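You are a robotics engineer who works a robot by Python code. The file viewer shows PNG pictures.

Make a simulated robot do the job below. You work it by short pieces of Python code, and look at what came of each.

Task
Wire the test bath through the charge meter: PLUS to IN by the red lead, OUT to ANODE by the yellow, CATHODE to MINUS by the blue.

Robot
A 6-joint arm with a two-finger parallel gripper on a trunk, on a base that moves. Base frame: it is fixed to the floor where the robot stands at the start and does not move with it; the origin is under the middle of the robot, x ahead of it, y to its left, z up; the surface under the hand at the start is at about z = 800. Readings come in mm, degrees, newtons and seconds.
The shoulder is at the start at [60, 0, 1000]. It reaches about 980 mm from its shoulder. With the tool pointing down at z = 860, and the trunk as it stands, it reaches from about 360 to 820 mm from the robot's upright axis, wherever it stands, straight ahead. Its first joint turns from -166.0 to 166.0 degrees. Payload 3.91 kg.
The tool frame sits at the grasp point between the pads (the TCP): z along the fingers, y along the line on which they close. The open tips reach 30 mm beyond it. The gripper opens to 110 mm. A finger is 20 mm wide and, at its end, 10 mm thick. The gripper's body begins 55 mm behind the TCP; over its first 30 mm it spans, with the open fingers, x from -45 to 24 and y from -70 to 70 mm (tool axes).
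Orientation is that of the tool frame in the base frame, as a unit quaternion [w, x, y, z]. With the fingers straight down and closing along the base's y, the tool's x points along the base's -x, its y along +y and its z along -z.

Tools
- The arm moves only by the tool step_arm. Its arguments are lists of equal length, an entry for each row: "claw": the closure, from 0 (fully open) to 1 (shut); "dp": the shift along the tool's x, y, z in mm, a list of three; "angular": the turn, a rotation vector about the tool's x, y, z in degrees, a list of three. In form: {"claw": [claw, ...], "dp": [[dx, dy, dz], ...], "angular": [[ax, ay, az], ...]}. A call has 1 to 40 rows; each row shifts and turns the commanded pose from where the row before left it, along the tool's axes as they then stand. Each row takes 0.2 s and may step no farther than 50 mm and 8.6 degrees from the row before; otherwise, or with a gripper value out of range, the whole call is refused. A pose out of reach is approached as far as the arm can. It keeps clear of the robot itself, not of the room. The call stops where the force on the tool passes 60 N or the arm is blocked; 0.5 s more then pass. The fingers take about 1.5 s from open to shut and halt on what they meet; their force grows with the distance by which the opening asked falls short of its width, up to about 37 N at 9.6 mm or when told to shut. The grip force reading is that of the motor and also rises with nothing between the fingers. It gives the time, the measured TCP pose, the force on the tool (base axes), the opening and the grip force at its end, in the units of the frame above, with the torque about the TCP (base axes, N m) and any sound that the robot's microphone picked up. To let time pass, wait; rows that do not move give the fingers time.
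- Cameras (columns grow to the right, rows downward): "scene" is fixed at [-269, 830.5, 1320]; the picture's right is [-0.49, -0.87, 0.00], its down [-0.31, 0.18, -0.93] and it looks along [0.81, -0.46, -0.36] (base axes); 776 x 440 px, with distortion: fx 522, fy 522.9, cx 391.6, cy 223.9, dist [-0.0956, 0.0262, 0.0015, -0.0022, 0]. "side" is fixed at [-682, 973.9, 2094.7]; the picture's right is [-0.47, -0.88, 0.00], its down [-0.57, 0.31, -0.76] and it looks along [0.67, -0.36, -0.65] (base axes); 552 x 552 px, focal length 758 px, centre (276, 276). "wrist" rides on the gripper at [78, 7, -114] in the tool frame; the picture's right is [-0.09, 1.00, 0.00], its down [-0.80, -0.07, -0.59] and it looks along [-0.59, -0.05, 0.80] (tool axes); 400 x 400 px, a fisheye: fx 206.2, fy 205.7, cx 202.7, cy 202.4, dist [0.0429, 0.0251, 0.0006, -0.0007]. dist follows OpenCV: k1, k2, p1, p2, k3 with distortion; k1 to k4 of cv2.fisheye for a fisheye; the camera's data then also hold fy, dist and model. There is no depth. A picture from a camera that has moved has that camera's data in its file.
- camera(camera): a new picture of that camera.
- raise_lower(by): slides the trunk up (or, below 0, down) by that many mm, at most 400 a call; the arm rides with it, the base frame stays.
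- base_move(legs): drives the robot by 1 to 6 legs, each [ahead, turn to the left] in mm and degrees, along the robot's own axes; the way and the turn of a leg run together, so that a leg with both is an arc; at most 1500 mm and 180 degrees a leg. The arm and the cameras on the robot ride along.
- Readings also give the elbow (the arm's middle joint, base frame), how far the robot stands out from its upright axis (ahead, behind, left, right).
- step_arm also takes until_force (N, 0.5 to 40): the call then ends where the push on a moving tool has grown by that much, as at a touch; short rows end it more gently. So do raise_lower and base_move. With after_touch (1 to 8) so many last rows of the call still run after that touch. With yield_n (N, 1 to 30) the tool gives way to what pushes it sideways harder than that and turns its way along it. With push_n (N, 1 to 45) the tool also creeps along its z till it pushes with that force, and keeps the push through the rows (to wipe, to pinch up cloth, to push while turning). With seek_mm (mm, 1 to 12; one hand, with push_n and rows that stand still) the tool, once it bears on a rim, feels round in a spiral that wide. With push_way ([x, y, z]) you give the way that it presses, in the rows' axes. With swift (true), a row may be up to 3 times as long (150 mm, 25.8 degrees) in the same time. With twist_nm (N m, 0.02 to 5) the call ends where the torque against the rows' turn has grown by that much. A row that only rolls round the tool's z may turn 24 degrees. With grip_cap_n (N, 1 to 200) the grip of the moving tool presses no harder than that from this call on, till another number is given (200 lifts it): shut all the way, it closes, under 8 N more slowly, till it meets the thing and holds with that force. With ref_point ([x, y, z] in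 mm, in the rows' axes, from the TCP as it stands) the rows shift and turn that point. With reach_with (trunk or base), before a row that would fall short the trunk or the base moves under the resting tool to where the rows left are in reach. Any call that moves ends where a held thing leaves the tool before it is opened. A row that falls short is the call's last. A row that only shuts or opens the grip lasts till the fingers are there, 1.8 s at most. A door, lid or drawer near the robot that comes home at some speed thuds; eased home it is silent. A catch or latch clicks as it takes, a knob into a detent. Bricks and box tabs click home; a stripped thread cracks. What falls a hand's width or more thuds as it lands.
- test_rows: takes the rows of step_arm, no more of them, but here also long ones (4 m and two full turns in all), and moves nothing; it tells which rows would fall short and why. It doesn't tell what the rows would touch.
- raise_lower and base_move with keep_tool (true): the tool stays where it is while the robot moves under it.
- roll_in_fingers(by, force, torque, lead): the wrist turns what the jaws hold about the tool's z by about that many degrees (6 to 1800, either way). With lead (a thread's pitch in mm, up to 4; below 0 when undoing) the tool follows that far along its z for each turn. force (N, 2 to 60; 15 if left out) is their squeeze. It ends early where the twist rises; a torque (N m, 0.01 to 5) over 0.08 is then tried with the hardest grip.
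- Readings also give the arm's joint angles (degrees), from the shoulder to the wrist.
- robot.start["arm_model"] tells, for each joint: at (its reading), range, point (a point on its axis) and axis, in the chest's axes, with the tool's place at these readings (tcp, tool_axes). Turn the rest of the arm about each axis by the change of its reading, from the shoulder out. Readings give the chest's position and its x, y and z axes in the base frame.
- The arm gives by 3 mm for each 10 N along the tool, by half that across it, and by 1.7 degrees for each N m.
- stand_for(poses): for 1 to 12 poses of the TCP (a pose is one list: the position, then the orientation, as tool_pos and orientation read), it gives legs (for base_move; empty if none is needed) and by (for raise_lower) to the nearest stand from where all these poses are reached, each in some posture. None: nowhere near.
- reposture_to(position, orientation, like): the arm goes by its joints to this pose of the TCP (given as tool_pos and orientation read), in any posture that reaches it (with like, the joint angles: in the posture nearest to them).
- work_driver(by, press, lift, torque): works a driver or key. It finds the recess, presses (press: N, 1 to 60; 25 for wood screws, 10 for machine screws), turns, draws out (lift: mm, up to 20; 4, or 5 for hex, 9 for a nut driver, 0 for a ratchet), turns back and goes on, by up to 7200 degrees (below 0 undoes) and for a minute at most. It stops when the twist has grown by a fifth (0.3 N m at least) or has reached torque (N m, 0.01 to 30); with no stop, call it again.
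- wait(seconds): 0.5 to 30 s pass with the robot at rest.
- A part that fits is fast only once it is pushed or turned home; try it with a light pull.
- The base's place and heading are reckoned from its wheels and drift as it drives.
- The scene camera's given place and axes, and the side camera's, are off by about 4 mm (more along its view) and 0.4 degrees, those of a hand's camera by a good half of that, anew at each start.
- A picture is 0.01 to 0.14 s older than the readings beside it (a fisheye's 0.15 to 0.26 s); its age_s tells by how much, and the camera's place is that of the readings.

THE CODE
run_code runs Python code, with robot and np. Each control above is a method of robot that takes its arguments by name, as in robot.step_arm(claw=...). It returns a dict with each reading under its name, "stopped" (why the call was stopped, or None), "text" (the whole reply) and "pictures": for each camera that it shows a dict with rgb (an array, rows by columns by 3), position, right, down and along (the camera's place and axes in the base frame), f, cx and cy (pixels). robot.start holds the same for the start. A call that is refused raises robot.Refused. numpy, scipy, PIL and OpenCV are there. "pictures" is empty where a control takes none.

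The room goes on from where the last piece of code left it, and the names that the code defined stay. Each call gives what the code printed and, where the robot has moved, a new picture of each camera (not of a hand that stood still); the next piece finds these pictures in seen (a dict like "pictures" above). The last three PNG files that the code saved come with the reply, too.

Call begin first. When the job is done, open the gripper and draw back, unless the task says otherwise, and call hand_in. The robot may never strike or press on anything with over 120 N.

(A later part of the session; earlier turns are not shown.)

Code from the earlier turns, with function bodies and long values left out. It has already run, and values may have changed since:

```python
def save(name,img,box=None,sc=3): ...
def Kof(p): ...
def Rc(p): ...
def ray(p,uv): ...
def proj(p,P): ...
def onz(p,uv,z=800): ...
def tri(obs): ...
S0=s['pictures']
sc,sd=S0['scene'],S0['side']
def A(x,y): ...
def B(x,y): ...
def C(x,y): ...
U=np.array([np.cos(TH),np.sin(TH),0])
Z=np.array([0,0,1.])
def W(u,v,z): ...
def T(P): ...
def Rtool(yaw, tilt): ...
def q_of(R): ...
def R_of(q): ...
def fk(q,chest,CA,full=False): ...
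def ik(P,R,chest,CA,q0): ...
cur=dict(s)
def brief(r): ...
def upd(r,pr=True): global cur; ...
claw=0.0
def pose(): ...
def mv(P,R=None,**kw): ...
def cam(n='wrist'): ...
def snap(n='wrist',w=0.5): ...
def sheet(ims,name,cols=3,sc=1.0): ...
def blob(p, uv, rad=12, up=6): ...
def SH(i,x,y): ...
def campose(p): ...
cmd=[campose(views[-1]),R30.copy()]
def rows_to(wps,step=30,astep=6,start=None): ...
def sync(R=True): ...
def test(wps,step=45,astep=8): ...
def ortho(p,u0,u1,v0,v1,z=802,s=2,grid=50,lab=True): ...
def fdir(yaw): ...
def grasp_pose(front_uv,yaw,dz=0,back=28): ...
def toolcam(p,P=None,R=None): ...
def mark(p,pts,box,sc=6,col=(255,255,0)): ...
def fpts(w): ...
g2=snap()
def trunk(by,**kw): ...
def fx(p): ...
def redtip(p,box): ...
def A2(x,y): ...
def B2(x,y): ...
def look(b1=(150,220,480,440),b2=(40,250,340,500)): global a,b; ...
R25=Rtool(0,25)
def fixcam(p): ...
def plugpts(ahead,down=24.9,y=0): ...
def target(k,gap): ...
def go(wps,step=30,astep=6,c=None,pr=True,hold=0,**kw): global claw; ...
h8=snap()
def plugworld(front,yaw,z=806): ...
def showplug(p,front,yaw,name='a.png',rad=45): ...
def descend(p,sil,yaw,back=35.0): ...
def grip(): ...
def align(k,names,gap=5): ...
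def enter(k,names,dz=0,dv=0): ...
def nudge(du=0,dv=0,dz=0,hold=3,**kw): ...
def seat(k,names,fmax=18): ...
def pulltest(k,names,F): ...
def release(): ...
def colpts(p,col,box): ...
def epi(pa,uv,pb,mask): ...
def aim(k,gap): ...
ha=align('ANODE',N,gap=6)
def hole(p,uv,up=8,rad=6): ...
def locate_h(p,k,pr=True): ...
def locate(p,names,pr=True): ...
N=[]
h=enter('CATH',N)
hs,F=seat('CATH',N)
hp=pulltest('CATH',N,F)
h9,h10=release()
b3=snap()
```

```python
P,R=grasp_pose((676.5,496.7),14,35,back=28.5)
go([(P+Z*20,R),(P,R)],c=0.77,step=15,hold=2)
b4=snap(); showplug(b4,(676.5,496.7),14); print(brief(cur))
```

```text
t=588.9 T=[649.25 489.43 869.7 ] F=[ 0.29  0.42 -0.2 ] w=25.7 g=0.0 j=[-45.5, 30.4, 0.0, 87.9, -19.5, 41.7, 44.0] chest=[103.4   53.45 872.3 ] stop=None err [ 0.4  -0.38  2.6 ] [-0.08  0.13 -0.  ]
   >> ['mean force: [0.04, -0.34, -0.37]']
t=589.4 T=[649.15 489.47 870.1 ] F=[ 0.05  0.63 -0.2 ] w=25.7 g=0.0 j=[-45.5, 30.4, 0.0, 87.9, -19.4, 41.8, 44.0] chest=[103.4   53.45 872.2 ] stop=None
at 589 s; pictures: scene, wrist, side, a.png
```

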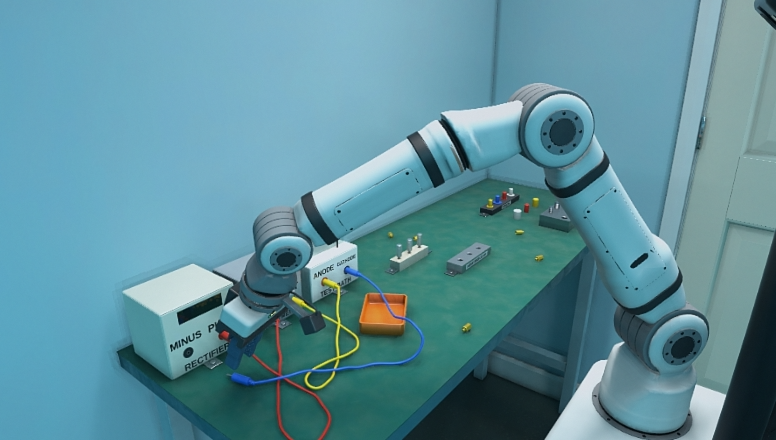

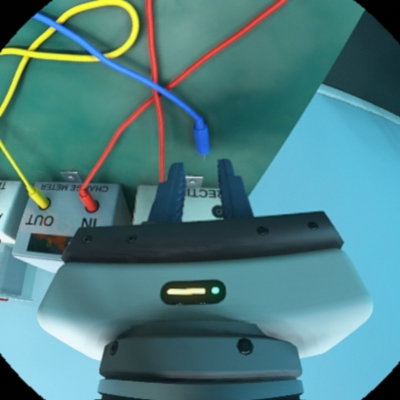

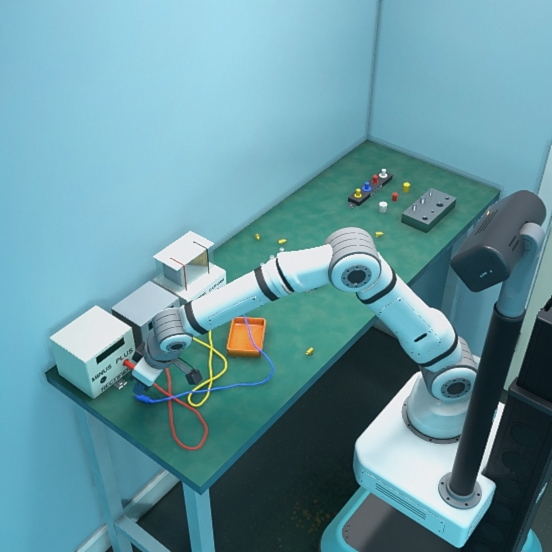

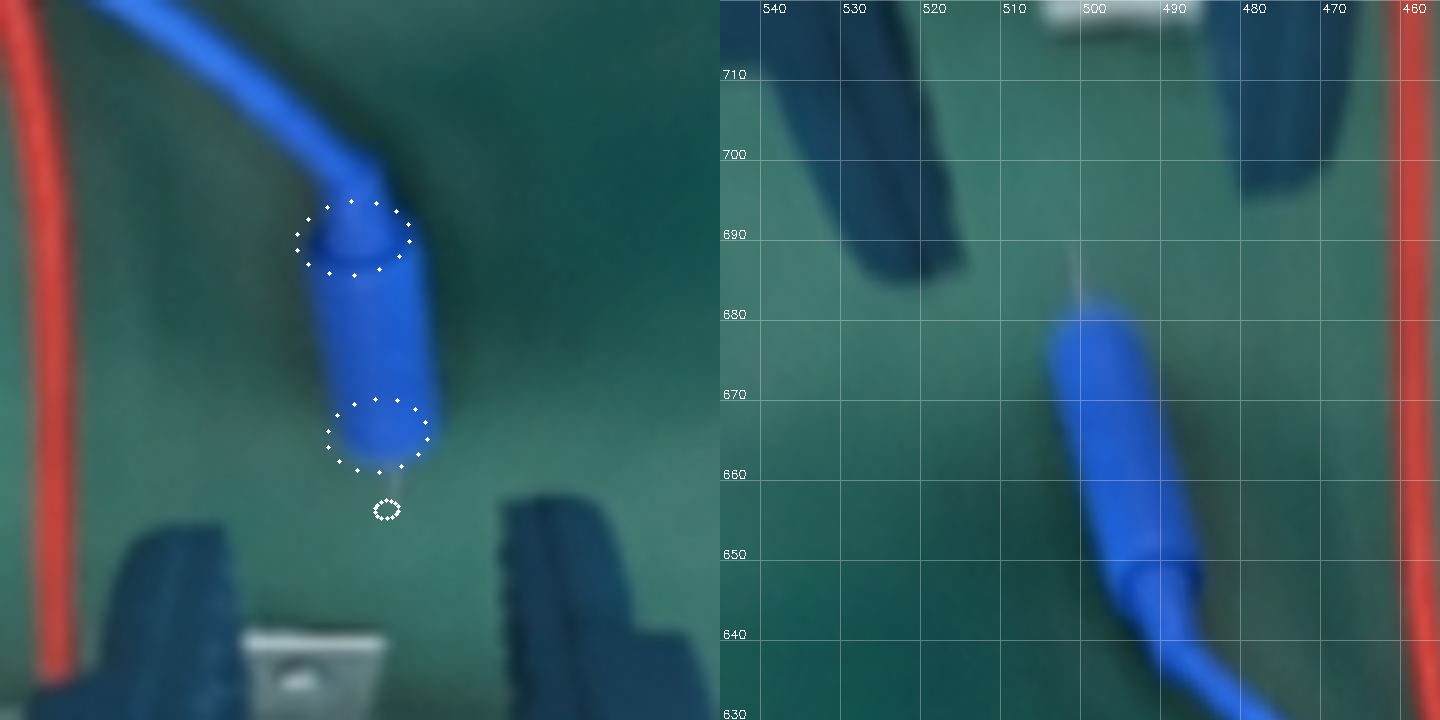

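```python
g14=descend(b4,(682,499.3),14.5)
sheet([g['rgb'][120:230,160:250] for g in(g2,g14)],'a.png',2,7)
```

```text
t=590.8 T=[646.72 491.91 837.  ] F=[0.96 0.46 0.4 ] w=25.7 g=0.0 j=[-45.7, 32.2, 0.0, 90.4, -21.1, 37.6, 46.0] chest=[103.44  53.54 872.2 ] stop=None err [-1.4   1.38 -1.  ] [-0.22  0.05 -0.1 ]
t=592.8 T=[648.68 490.65 830.6 ] F=[-0.63  0.05  0.3 ] w=25.7 g=0.1 j=[-45.7, 32.6, 0.0, 90.6, -21.4, 37.0, 46.4] chest=[103.4   53.45 872.2 ] stop=stopped in row 7: the force on the tool changed by as much as was asked; the commanded pose now lies on the row's line, as far along as the tool got err [0.56 0.11 3.6 ] [-0.08 -0.02 -0.13]
   (synced)
t=593.3 T=[648.72 490.74 830.6 ] F=[-0.98 -0.78  0.  ] w=25.7 g=0.1 j=[-45.7, 32.6, 0.0, 90.6, -21.4, 37.0, 46.4] chest=[103.4   53.45 872.2 ] stop=None
at 593 s; pictures: scene, wrist, side, a.png
```

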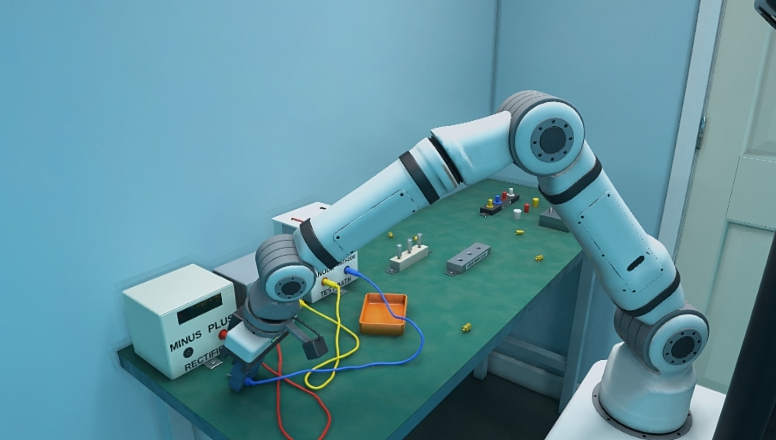

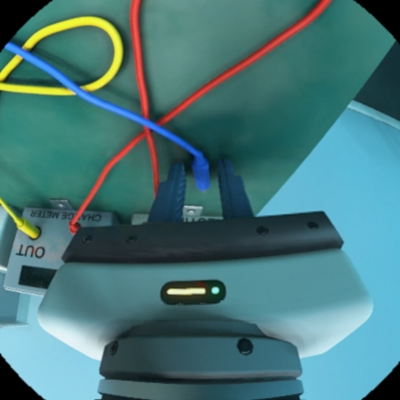

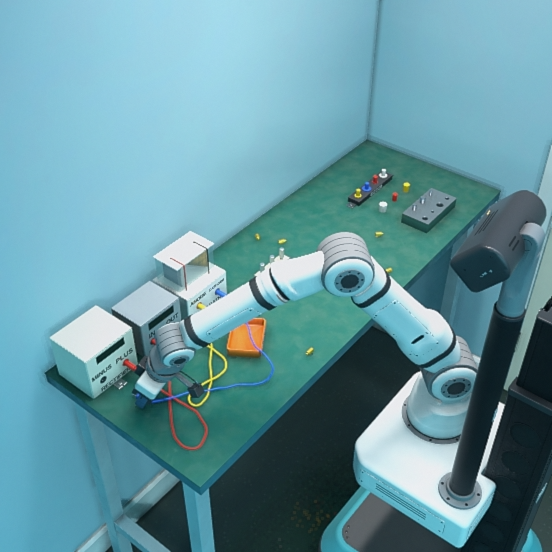

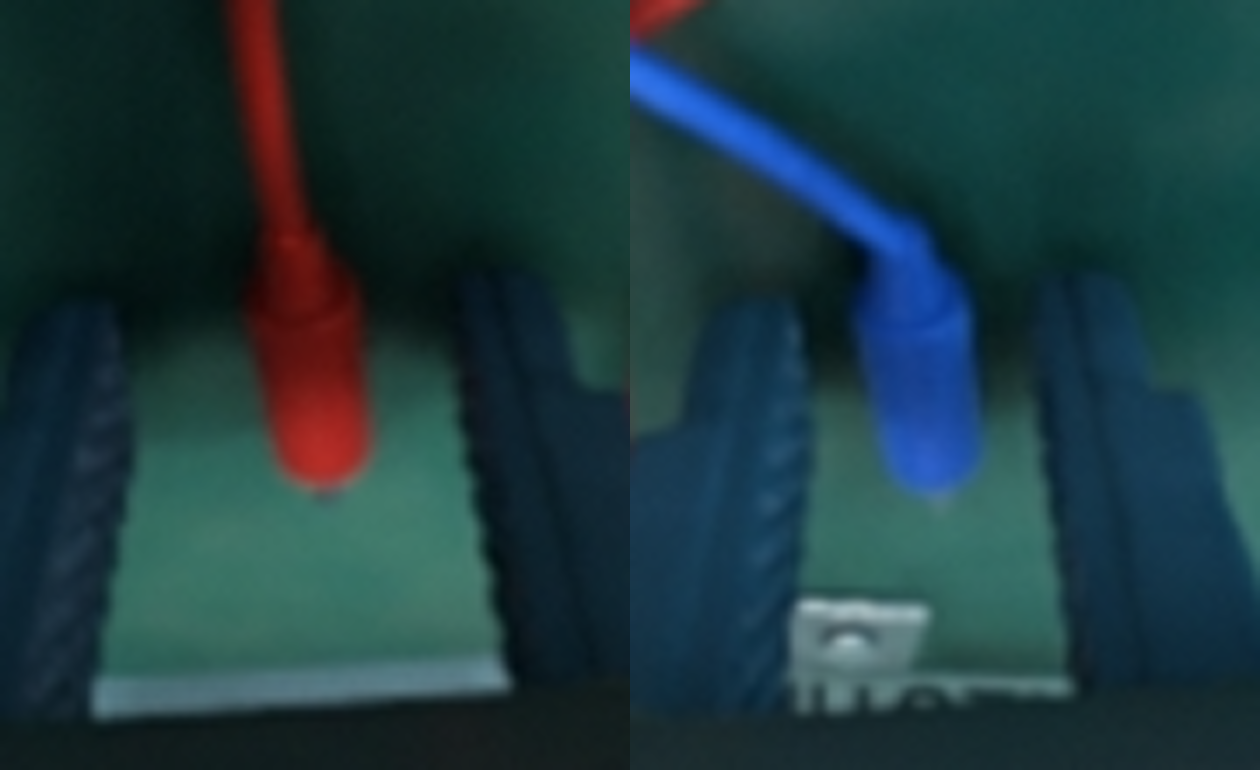

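```python
g15=grip()
go([(cmd[0]+Z*35,None)],step=8)
go([(W(675,520,868),R25),(aim('MINUS',15),R25)],step=7)
h=snap(); Pv=locate_h(h,'MINUS')
go([(cmd[0]+aim('MINUS',7)-Pv,None)],step=4,hold=2)
hd=snap(); Pv=locate_h(hd,'MINUS'); print('to go',T(aim('MINUS',7)-Pv))
sheet([g['rgb'][140:215,175:230] for g in(ha,g15,hd)],'a.png',3,10)
```

```text
t=594.9 T=[645.91 490.52 832.1 ] F=[ 0.5 -0.1  0.1] w=11.1 g=36.8 j=[-45.7, 32.4, 0.0, 90.8, -21.4, 37.0, 46.4] chest=[103.4   53.45 872.2 ] stop=None err [-2.77 -0.13  0.8 ] [-0.16 -0.07 -0.  ]
   >> ['mean force: [0.11, 0.2, 0.09]']
t=596.9 T=[648.71 493.02 867.2 ] F=[-0.38 -0.38 -0.3 ] w=11.1 g=36.7 j=[-45.6, 30.5, 0.0, 88.3, -19.5, 41.2, 43.9] chest=[103.53  53.5  872.2 ] stop=None err [0.03 2.38 0.9 ] [-0.08  0.1   0.02]
t=599.2 T=[688.54 529.78 862.7 ] F=[-0.58 -0.08  0.4 ] w=11.1 g=37.0 j=[-46.8, 40.8, 0.0, 70.9, -22.8, 52.9, 58.6] chest=[103.4   53.45 872.3 ] stop=None err [-1.86  1.04  1.39] [-0.19 -0.03  0.12]
hole [203.81 199.06] pred [202.83 200.18] fused [688.98 530.41 861.52] by hole [689.4  529.48 862.33]
t=600.8 T=[698.48 529.91 861.1 ] F=[-0.29 -0.42 -0.2 ] w=11.1 g=36.9 j=[-46.3, 41.7, 0.0, 69.5, -22.4, 53.1, 57.8] chest=[103.4   53.45 872.2 ] stop=None err [-0.91  1.9   0.81] [-0.35 -0.06 -0.09]
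   >> ['mean force: [0.13, -0.35, -0.25]']
hole [203.81 195.94] pred [203.79 195.91] fused [698.   528.87 861.07] by hole [697.98 528.85 861.05]
to go [ 0.41 -0.1   0.26]
at 601 s; pictures: scene, wrist, side, a.png
```

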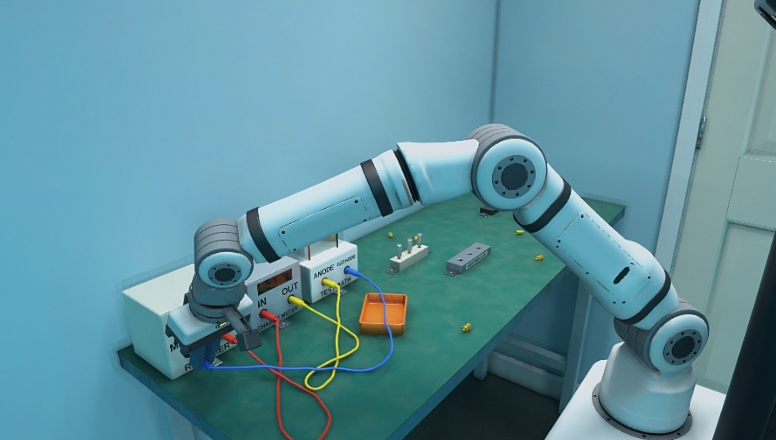

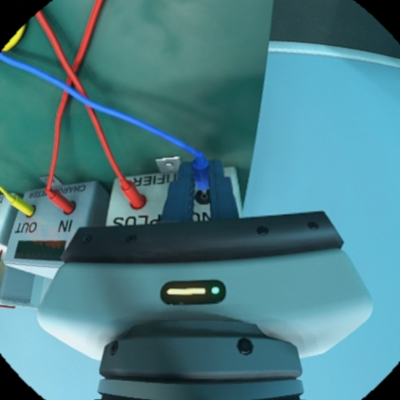

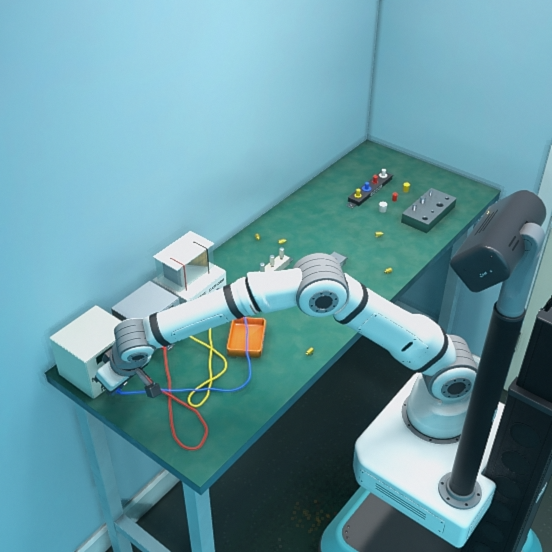

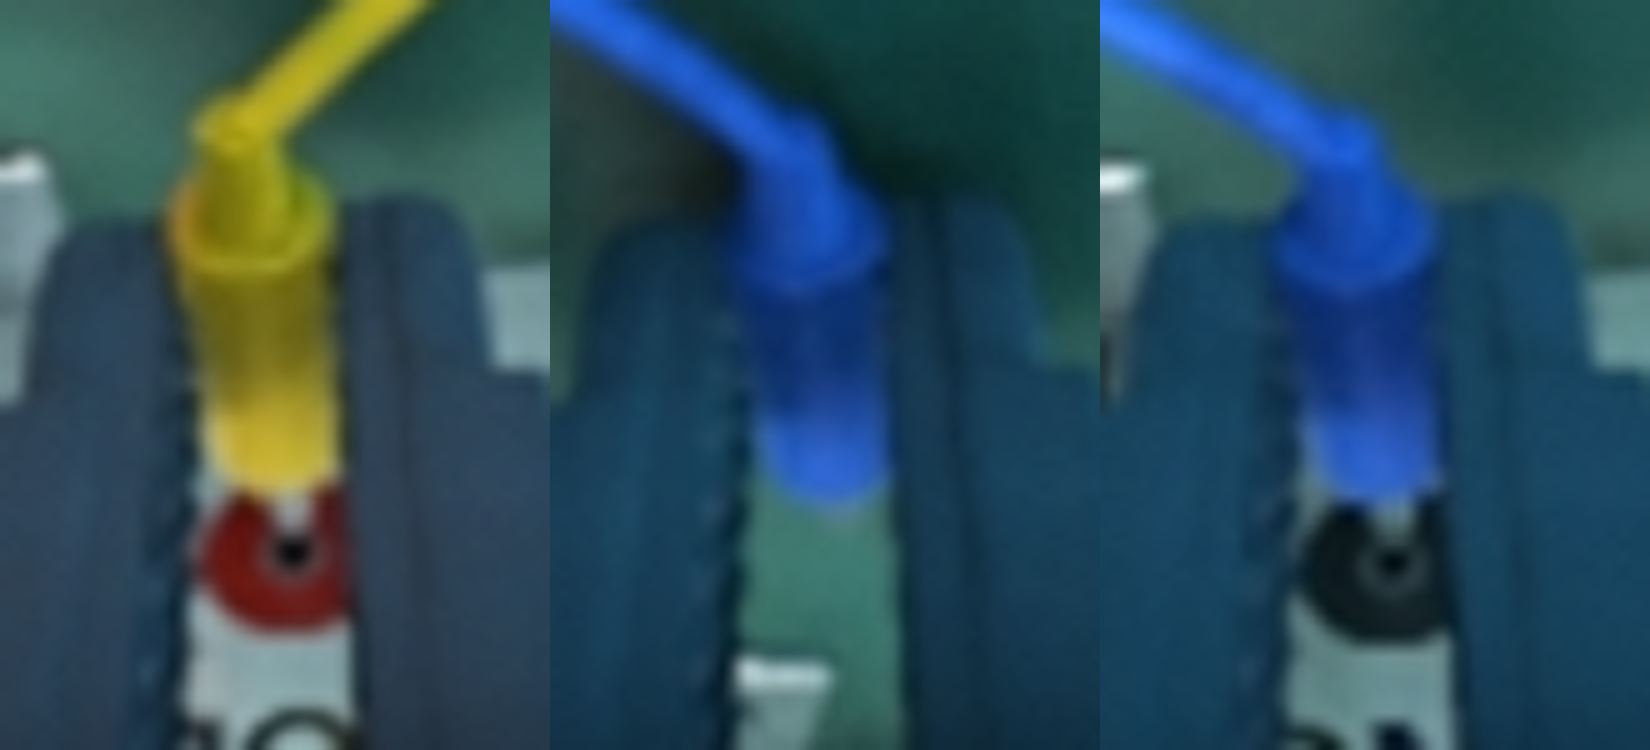

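```python
h=enter('MINUS',N)
dep=T(locate(h,N,False)-aim('MINUS',0))[0]
if dep>3.5:
    hs,F=seat('MINUS',N)
    sheet([g['rgb'][140:215,175:230] for g in(h8,h,hs)],'a.png',3,10)
else: sheet([g['rgb'][140:215,175:230] for g in(hd,h)],'a.png',2,10)
```

```text
t=603.6 T=[705.43 529.13 860.8 ] F=[ 0.23 -0.75  0.4 ] w=11.1 g=36.5 j=[-45.8, 42.5, 0.0, 68.0, -22.2, 53.6, 57.0] chest=[103.36  53.35 872.2 ] stop=stopped in row 9: the force on the tool changed by as much as was asked; the commanded pose now lies on the row's line, as far along as the tool got err [-13.97   1.13   0.51] [-0.21 -0.02  0.01]
   (synced)
t=604.1 T=[705.33 529.17 860.8 ] F=[ 0.45 -0.73  1.5 ] w=11.1 g=37.3 j=[-45.8, 42.5, 0.0, 68.0, -22.2, 53.6, 57.0] chest=[103.36  53.35 872.2 ] stop=None [-0.01 -0.06  0.01]
fused [705.31 528.96 860.58]
depth past contact [-0.08  0.21 -0.73]
at 604 s; pictures: scene, wrist, side, a.png
```

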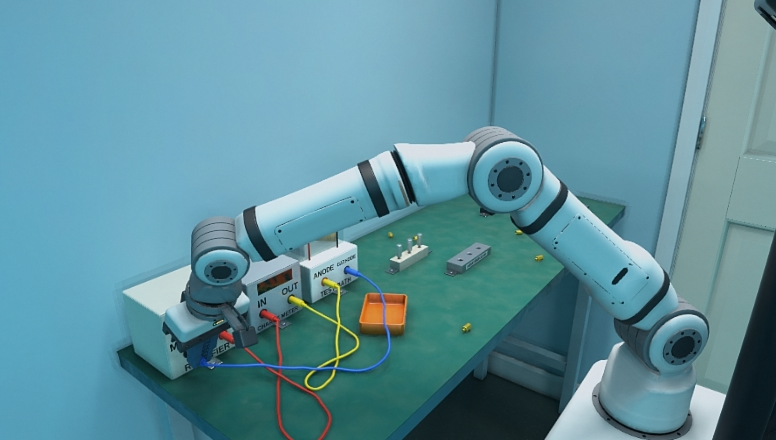

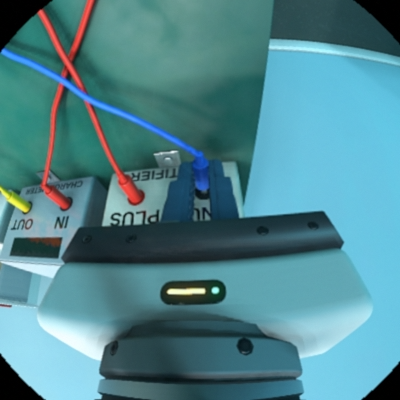

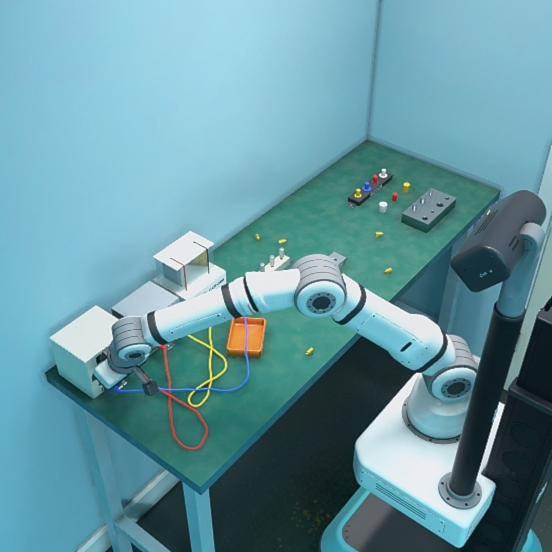

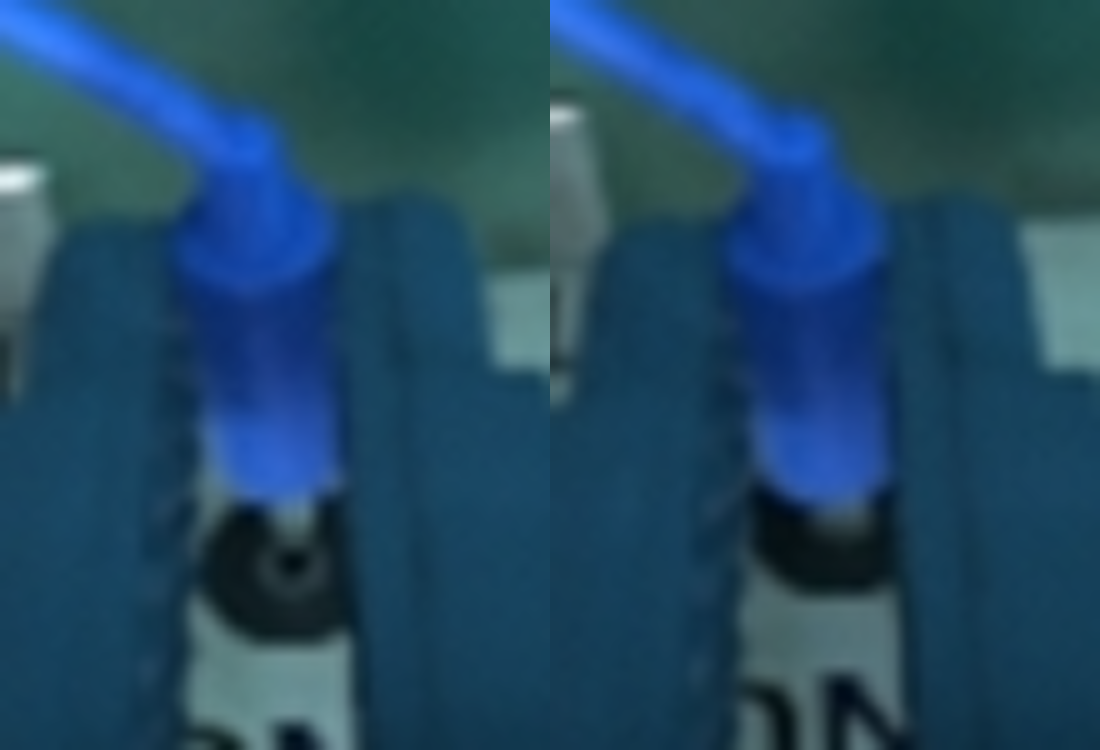

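```python
go([(cmd[0]-U*3,None)],hold=1)
go([(cmd[0]-Z*0.9,None)],hold=2)
hc=snap(); print(T(fixcam(hc)['Pf']))
h=enter('MINUS',N)
dep=T(locate(h,N,False)-aim('MINUS',0))[0]
if dep>3.5:
    hs,F=seat('MINUS',N)
    sheet([g['rgb'][140:215,175:230] for g in(hc,h,hs)],'a.png',3,10)
else: sheet([g['rgb'][140:215,175:230] for g in(hc,h)],'a.png',2,10)
```

```text
t=604.7 T=[700.88 527.37 861.3 ] F=[-0.03  0.45  0.7 ] w=11.1 g=37.1 j=[-46.0, 42.1, 0.0, 68.8, -22.3, 53.3, 57.3] chest=[103.27  53.39 872.2 ] stop=None err [-1.55 -1.76  0.5 ] [-0.21 -0.02  0.01]
t=605.3 T=[701.66 528.45 860.9 ] F=[ 0.16 -0.39  0.1 ] w=11.1 g=37.0 j=[-46.0, 42.1, 0.0, 68.7, -22.3, 53.4, 57.3] chest=[103.4   53.45 872.2 ] stop=None err [-0.77 -0.68  1.  ] [-0.23  0.09  0.02]
   >> ['mean force: [0.25, -0.28, 0.33]']
[701.62 528.23 861.02]
t=608.2 T=[706.15 529.8  860.8 ] F=[-0.36  0.69  1.5 ] w=11.1 g=37.2 j=[-45.6, 42.8, 0.0, 67.5, -22.1, 53.7, 56.7] chest=[103.4   53.45 872.2 ] stop=stopped in row 10: the force on the tool changed by as much as was asked; the commanded pose now lies on the row's line, as far along as the tool got err [-16.28   0.67   0.9 ] [-0.17 -0.14  0.12]
   (synced)
t=608.8 T=[706.05 529.84 860.7 ] F=[-0.44  0.51  2.  ] w=11.1 g=37.5 j=[-45.7, 42.8, 0.0, 67.6, -22.3, 53.6, 56.8] chest=[103.27  53.39 872.3 ] stop=None [ 0.04 -0.13  0.04]
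fused [707.59 528.86 860.99]
depth past contact [ 2.19  0.12 -0.32]
at 609 s; pictures: scene, wrist, side, a.png
```

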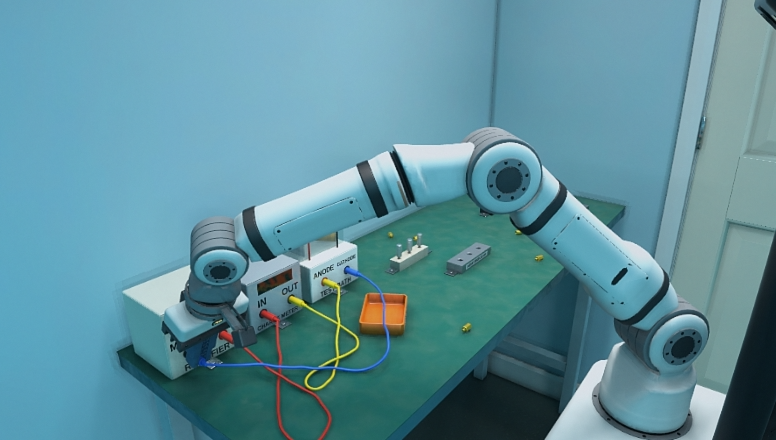

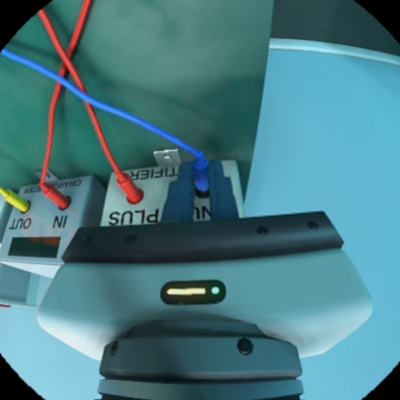

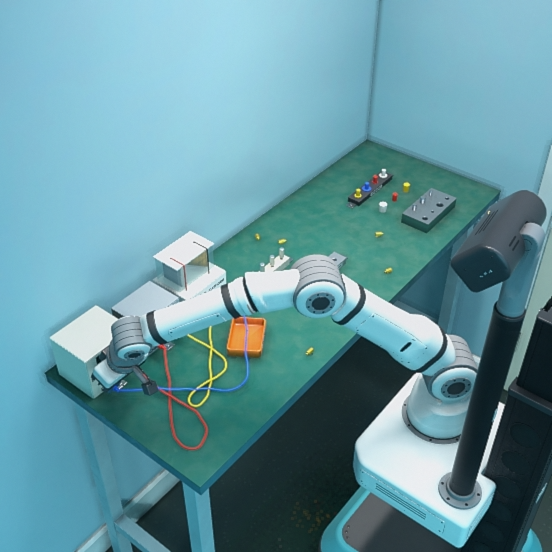

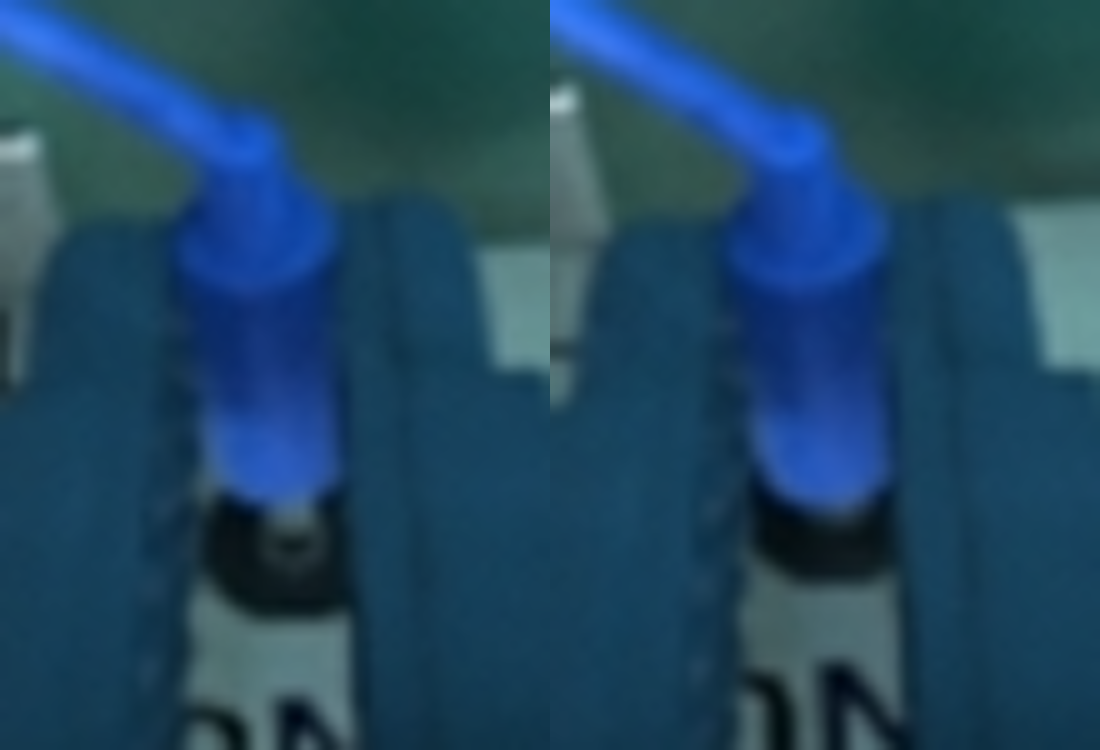

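```python
F=T(cur['wrist_force']); u0=T(cur['tool_pos'])[0]; ok=False
for i in range(6):
    F=nudge(1.5,float(np.clip(F[1]*0.12,-.4,.4)),float(np.clip(F[2]*0.15,-.4,.4)))
    if T(cur['tool_pos'])[0]-u0>3.5: ok=True; break
    if F[0]<-10: break
h=snap()
if ok: hs,F=seat('MINUS',N)
else: hs=h
sheet([g['rgb'][140:215,175:230] for g in(h8,h,hs)],'a.png',3,10)
```

```text
d=(1.5,0.1,0.3) T=[707.88 530.05 860.9 ] F=[-3.2  -1.91  2.42] w=11.1  
   d=(1.5,-0.2,0.4) T=[710.21 528.62 862.5 ] F=[-3.34 -1.14  1.34] w=11.1  
   d=(1.5,-0.0,0.1) T=[710.48 528.51 862.6 ] F=[-3.23  0.06  1.13] w=11.1  
   d=(1.5,0.0,0.1) T=[710.9  529.74 861.  ] F=[-5.4   0.11  1.  ] w=11.1  
   d=(1.5,0.0,0.1) T=[711.17 528.32 862.1 ] F=[-7.83  0.47  1.17] w=11.1  
   d=(1.5,0.1,0.1) T=[713.62 528.48 862.5 ] F=[-10.89  -1.1    0.31] w=11.1  
   d=(1.5,-0.1,0.0) T=[713.94 528.45 862.5 ] F=[-11.87  -1.47   1.52] w=11.1  
   d=(1.5,-0.2,0.2) T=[716.94 529.89 861.2 ] F=[-8.87 -1.86  0.45] w=11.1 ['heard: snap'] 
   d=(1.5,-0.2,0.0) T=[717.25 529.87 861.3 ] F=[-12.    -1.36   1.19] w=11.1  
   d=(1.5,-0.2,0.1) T=[717.25 529.87 861.3 ] F=[-12.88  -1.47   2.14] w=11.1  
   d=(1.5,-0.2,0.2) T=[717.44 529.79 861.5 ] F=[-17.41  -0.19   0.76] w=11.1  
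   d=(1.5,-0.0,0.1) T=[717.09 528.96 861.7 ] F=[-20.38   0.08  -0.02] w=11.1  
fused [717.4  528.35 861.66]
depth past contact [12.01 -0.39  0.35]
at 623 s; pictures: scene, wrist, side, a.png
```

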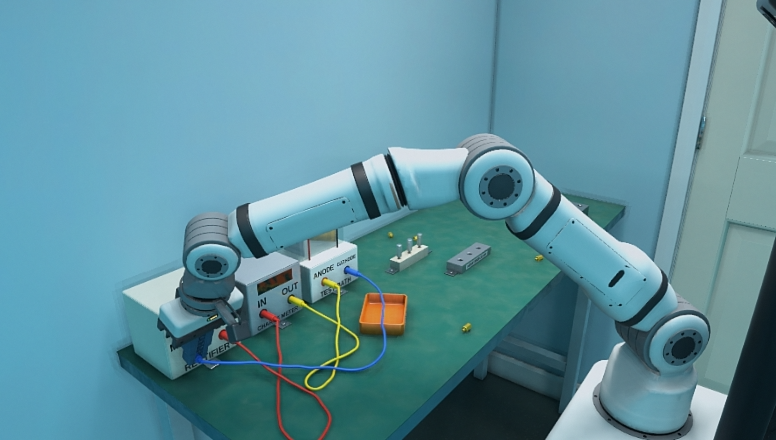

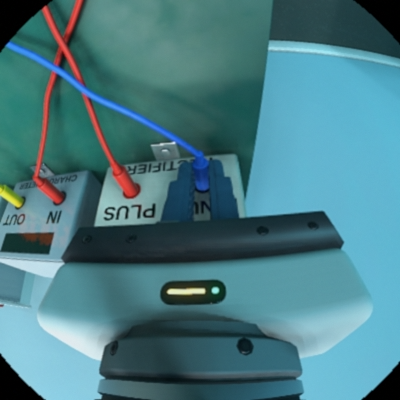

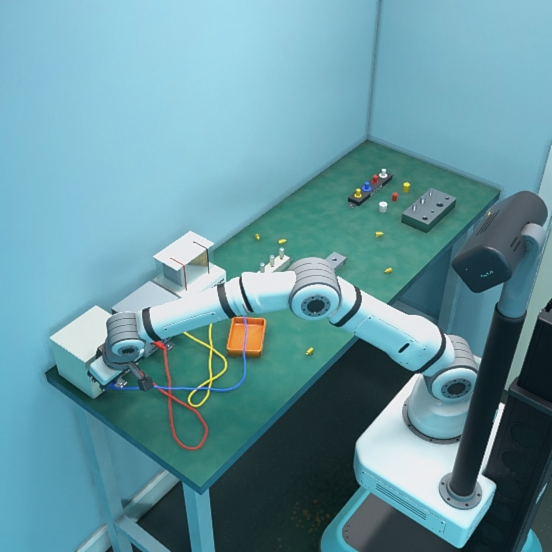

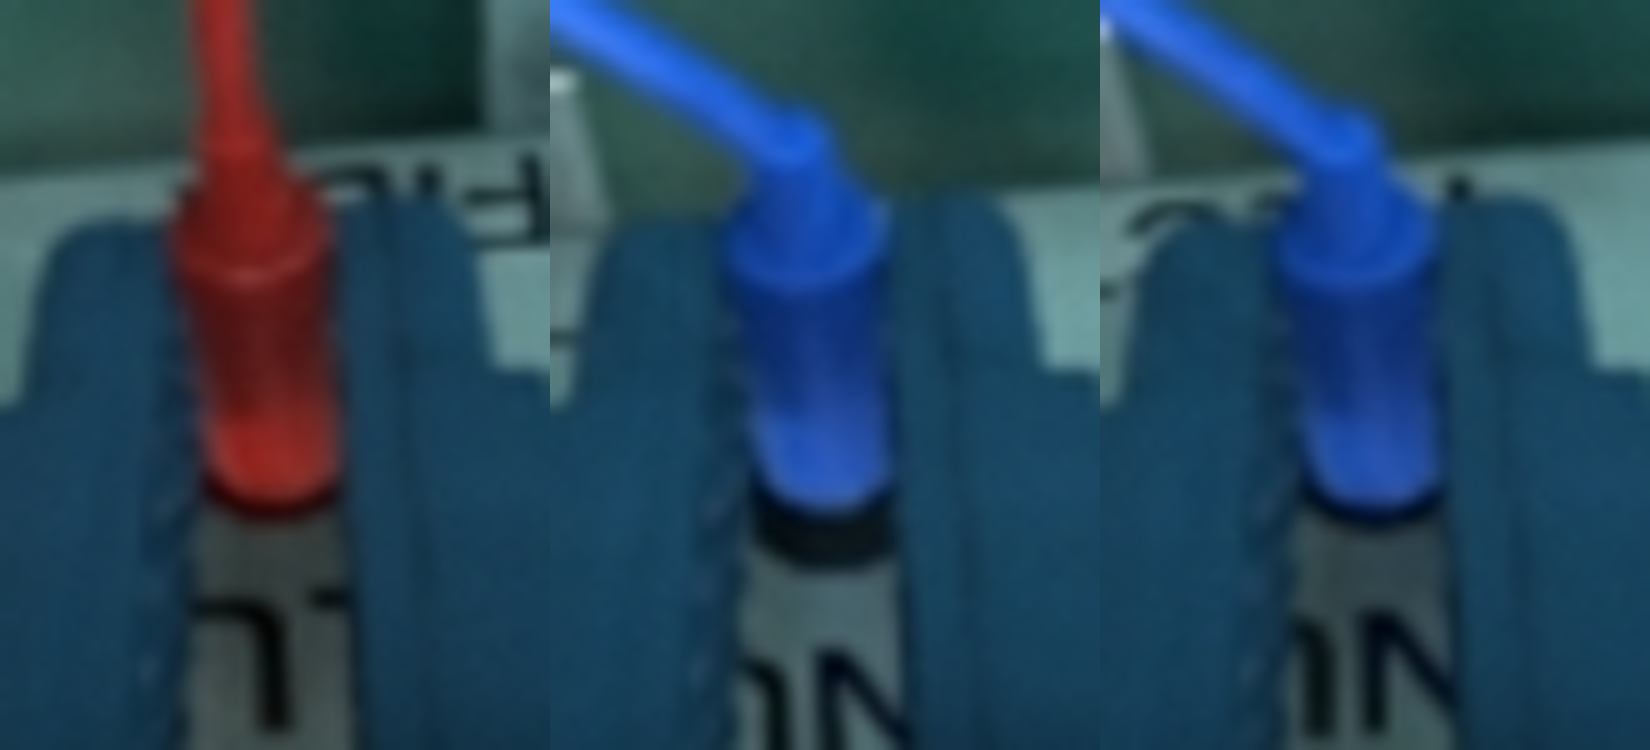

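```python
hp=pulltest('MINUS',N,F)
sync(True)
h9,h10=release()
sync(True)
iv=[]
for v in (495,342,188):
    go([(W(700,v,935),Rtool(0,15))],step=20,pr=False); iv.append(snap())
sheet([g['rgb'][130:215,165:245] for g in (hp,h9,h10)],'c.png',3,7)
sheet([g['rgb'][95:185,130:280] for g in iv],'a.png',1,6)
```

```text
d=(-7.5,0.0,0.0) T=[716.79 528.76 861.2 ] F=[-5.37  2.17  0.03] w=11.1  
   d=(-0.8,0.0,0.0) T=[716.67 529.25 861.7 ] F=[-2.39  2.97  0.52] w=11.1  
   d=(-0.8,0.0,0.0) T=[716.63 529.16 861.6 ] F=[0.25 3.71 1.26] w=11.1  
   d=(-0.8,0.0,0.0) T=[716.63 529.16 861.6 ] F=[0.38 3.69 0.69] w=11.1  
   d=(-0.8,0.0,0.0) T=[716.5 529.1 861.4] F=[3.61 3.99 1.08] w=11.1  
fused [716.9  528.45 861.47]
under pull: depth [11.51 -0.29  0.16]
   d=(6.5,0.0,0.0) T=[716.89 529.26 862.  ] F=[-12.17   1.65   0.32] w=11.1  
   d=(-4.8,0.0,0.0) T=[716.63 529.16 861.7 ] F=[ 0.22  3.96 -0.96] w=11.1  
   >> ['mean force: [-0.24, -0.17, 0.03]']
t=636.0 T=[692.52 529.18 906.5 ] F=[ 0.3  0.2 -0.2] w=29.2 g=0.0 j=[-46.5, 39.3, 0.0, 66.5, -21.0, 58.2, 55.5] chest=[101.62  52.57 872.1 ] stop=None err [ 0.89  0.02 -0.2 ] [0.24 0.04 0.06]
at 643 s; pictures: scene, wrist, side, c.png, a.png
```

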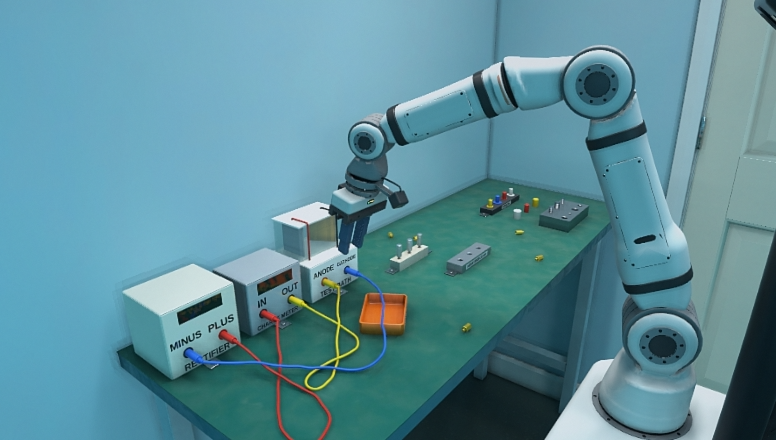

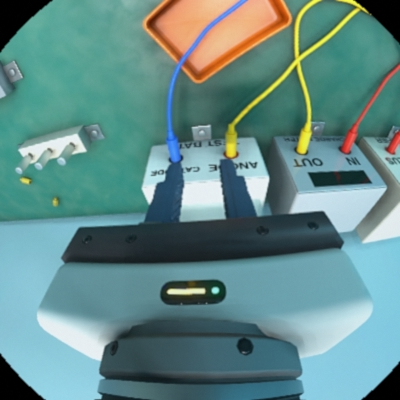

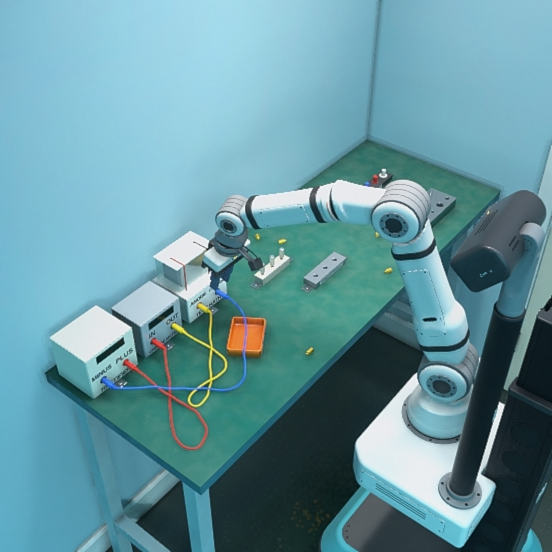

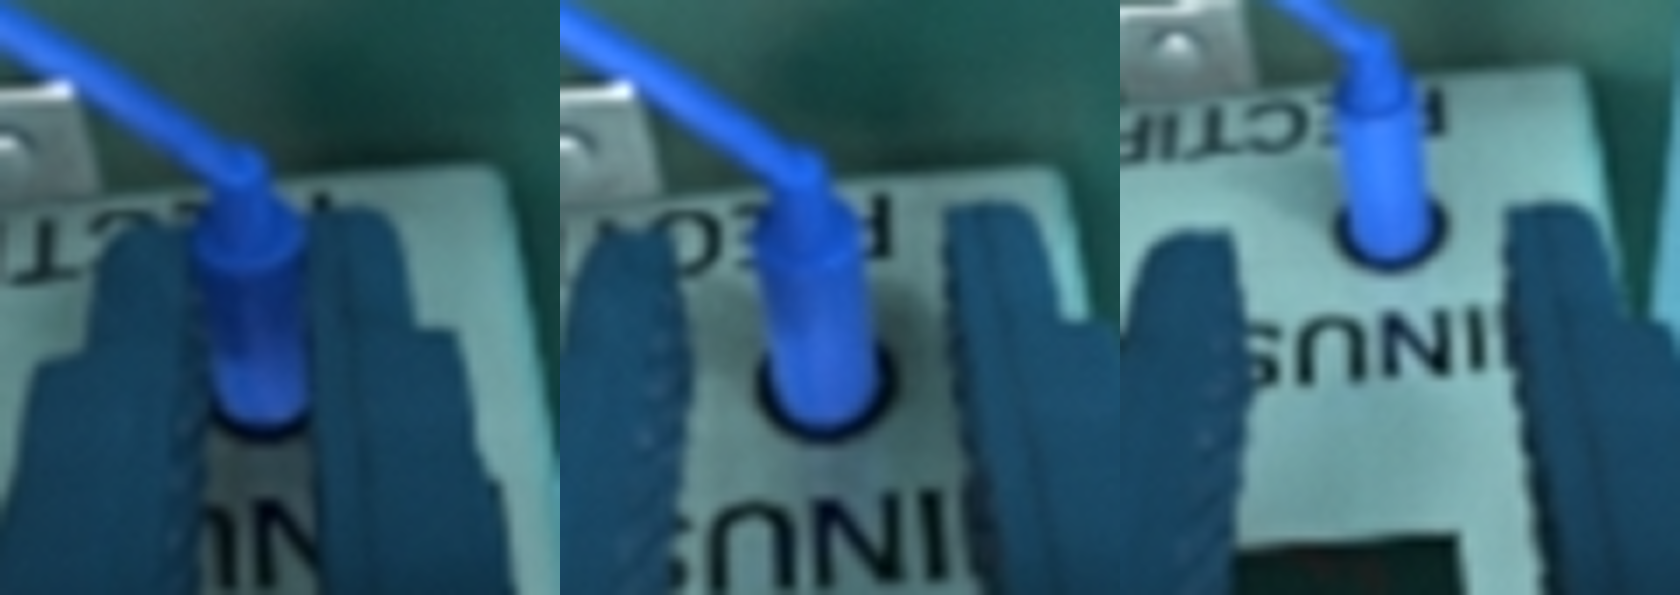

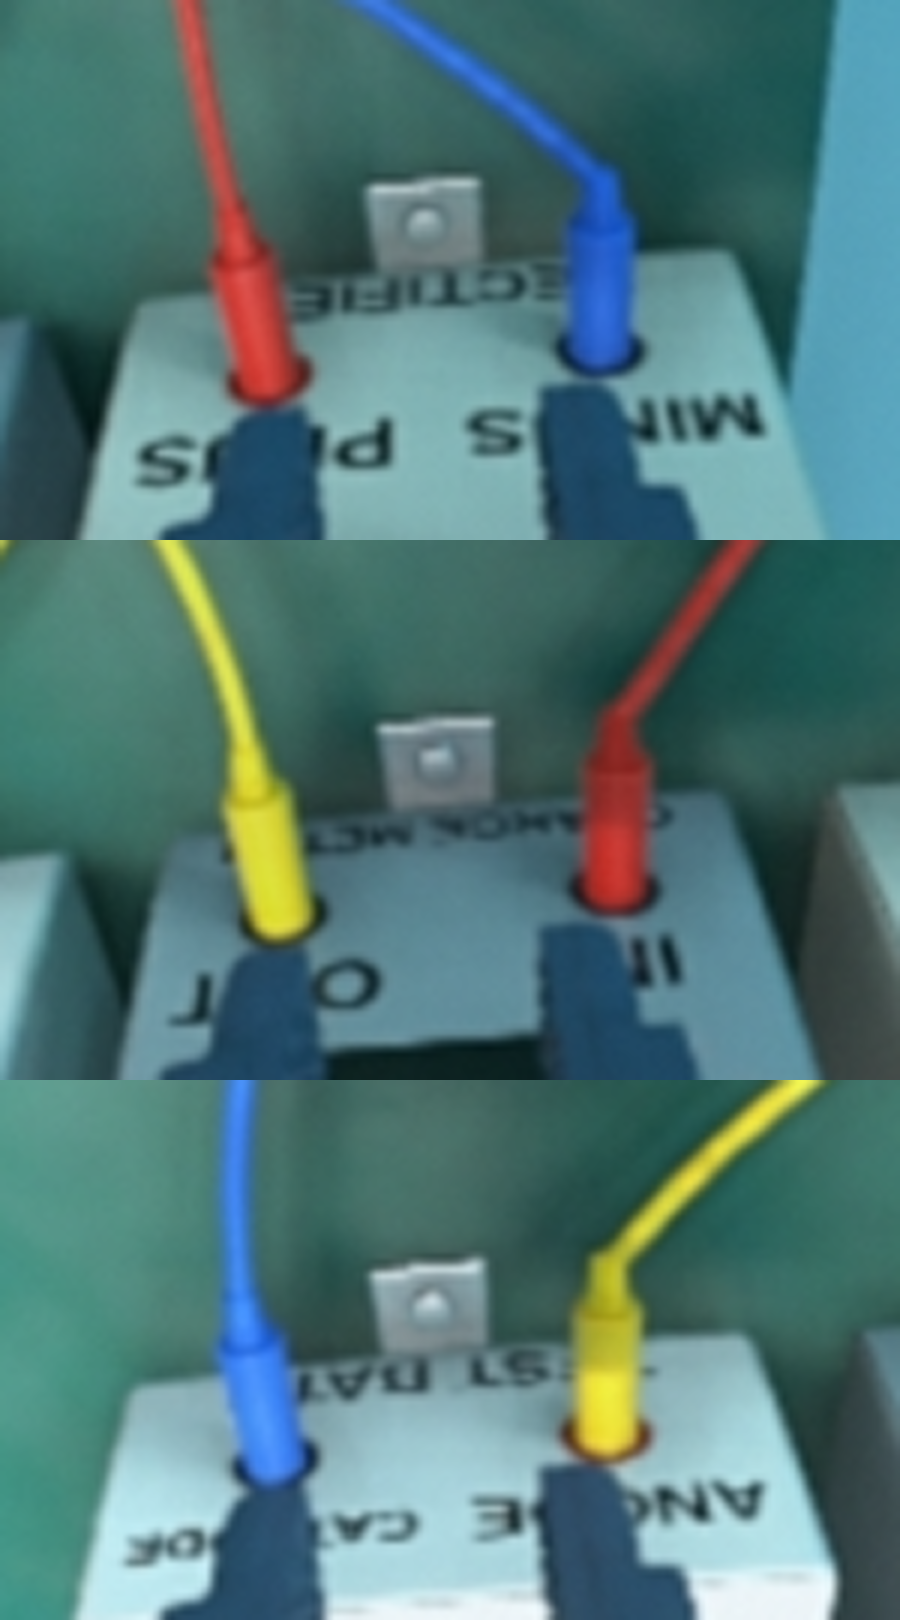

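```python
go([(W(560,150,1150),Rtool(0,10))],step=35,pr=False)
upd(robot.wait(seconds=1))
A_=np.mean([cam('scene')['rgb'].astype(float) for i in range(4)],0).astype(np.uint8)
B_=np.mean([cam('side')['rgb'].astype(float) for i in range(4)],0).astype(np.uint8)
def cmp(i0,i1,box,name,sc):
    x0,y0,x1,y1=box; a0=i0[y0:y1,x0:x1].astype(float); a1=i1[y0:y1,x0:x1].astype(float)
    a1=a1*np.median(a0,(0,1))/np.median(a1,(0,1))
    d=np.clip(128+2*(a1-a0),0,255)
    sheet([a0.astype(np.uint8),np.clip(a1,0,255).astype(np.uint8),d.astype(np.uint8)],name,1,sc)
cmp(sc['rgb'] if isinstance(sc,dict) else S0['scene']['rgb'],A_,(340,180,610,345),'a.png',3.2)
cmp(S0['side']['rgb'],B_,(220,165,440,365),'b.png',2.7)
```

```text
t=646.4 T=[ 558.94  151.01 1152.6 ] F=[ 0.11 -0.26 -0.1 ] w=29.2 g=0.0 j=[-14.8, -3.9, 0.0, 87.3, -2.6, 86.9, 15.1] chest=[101.71  52.53 872.1 ] stop=None
at 646 s; pictures: scene, wrist, side, a.png, b.png
```

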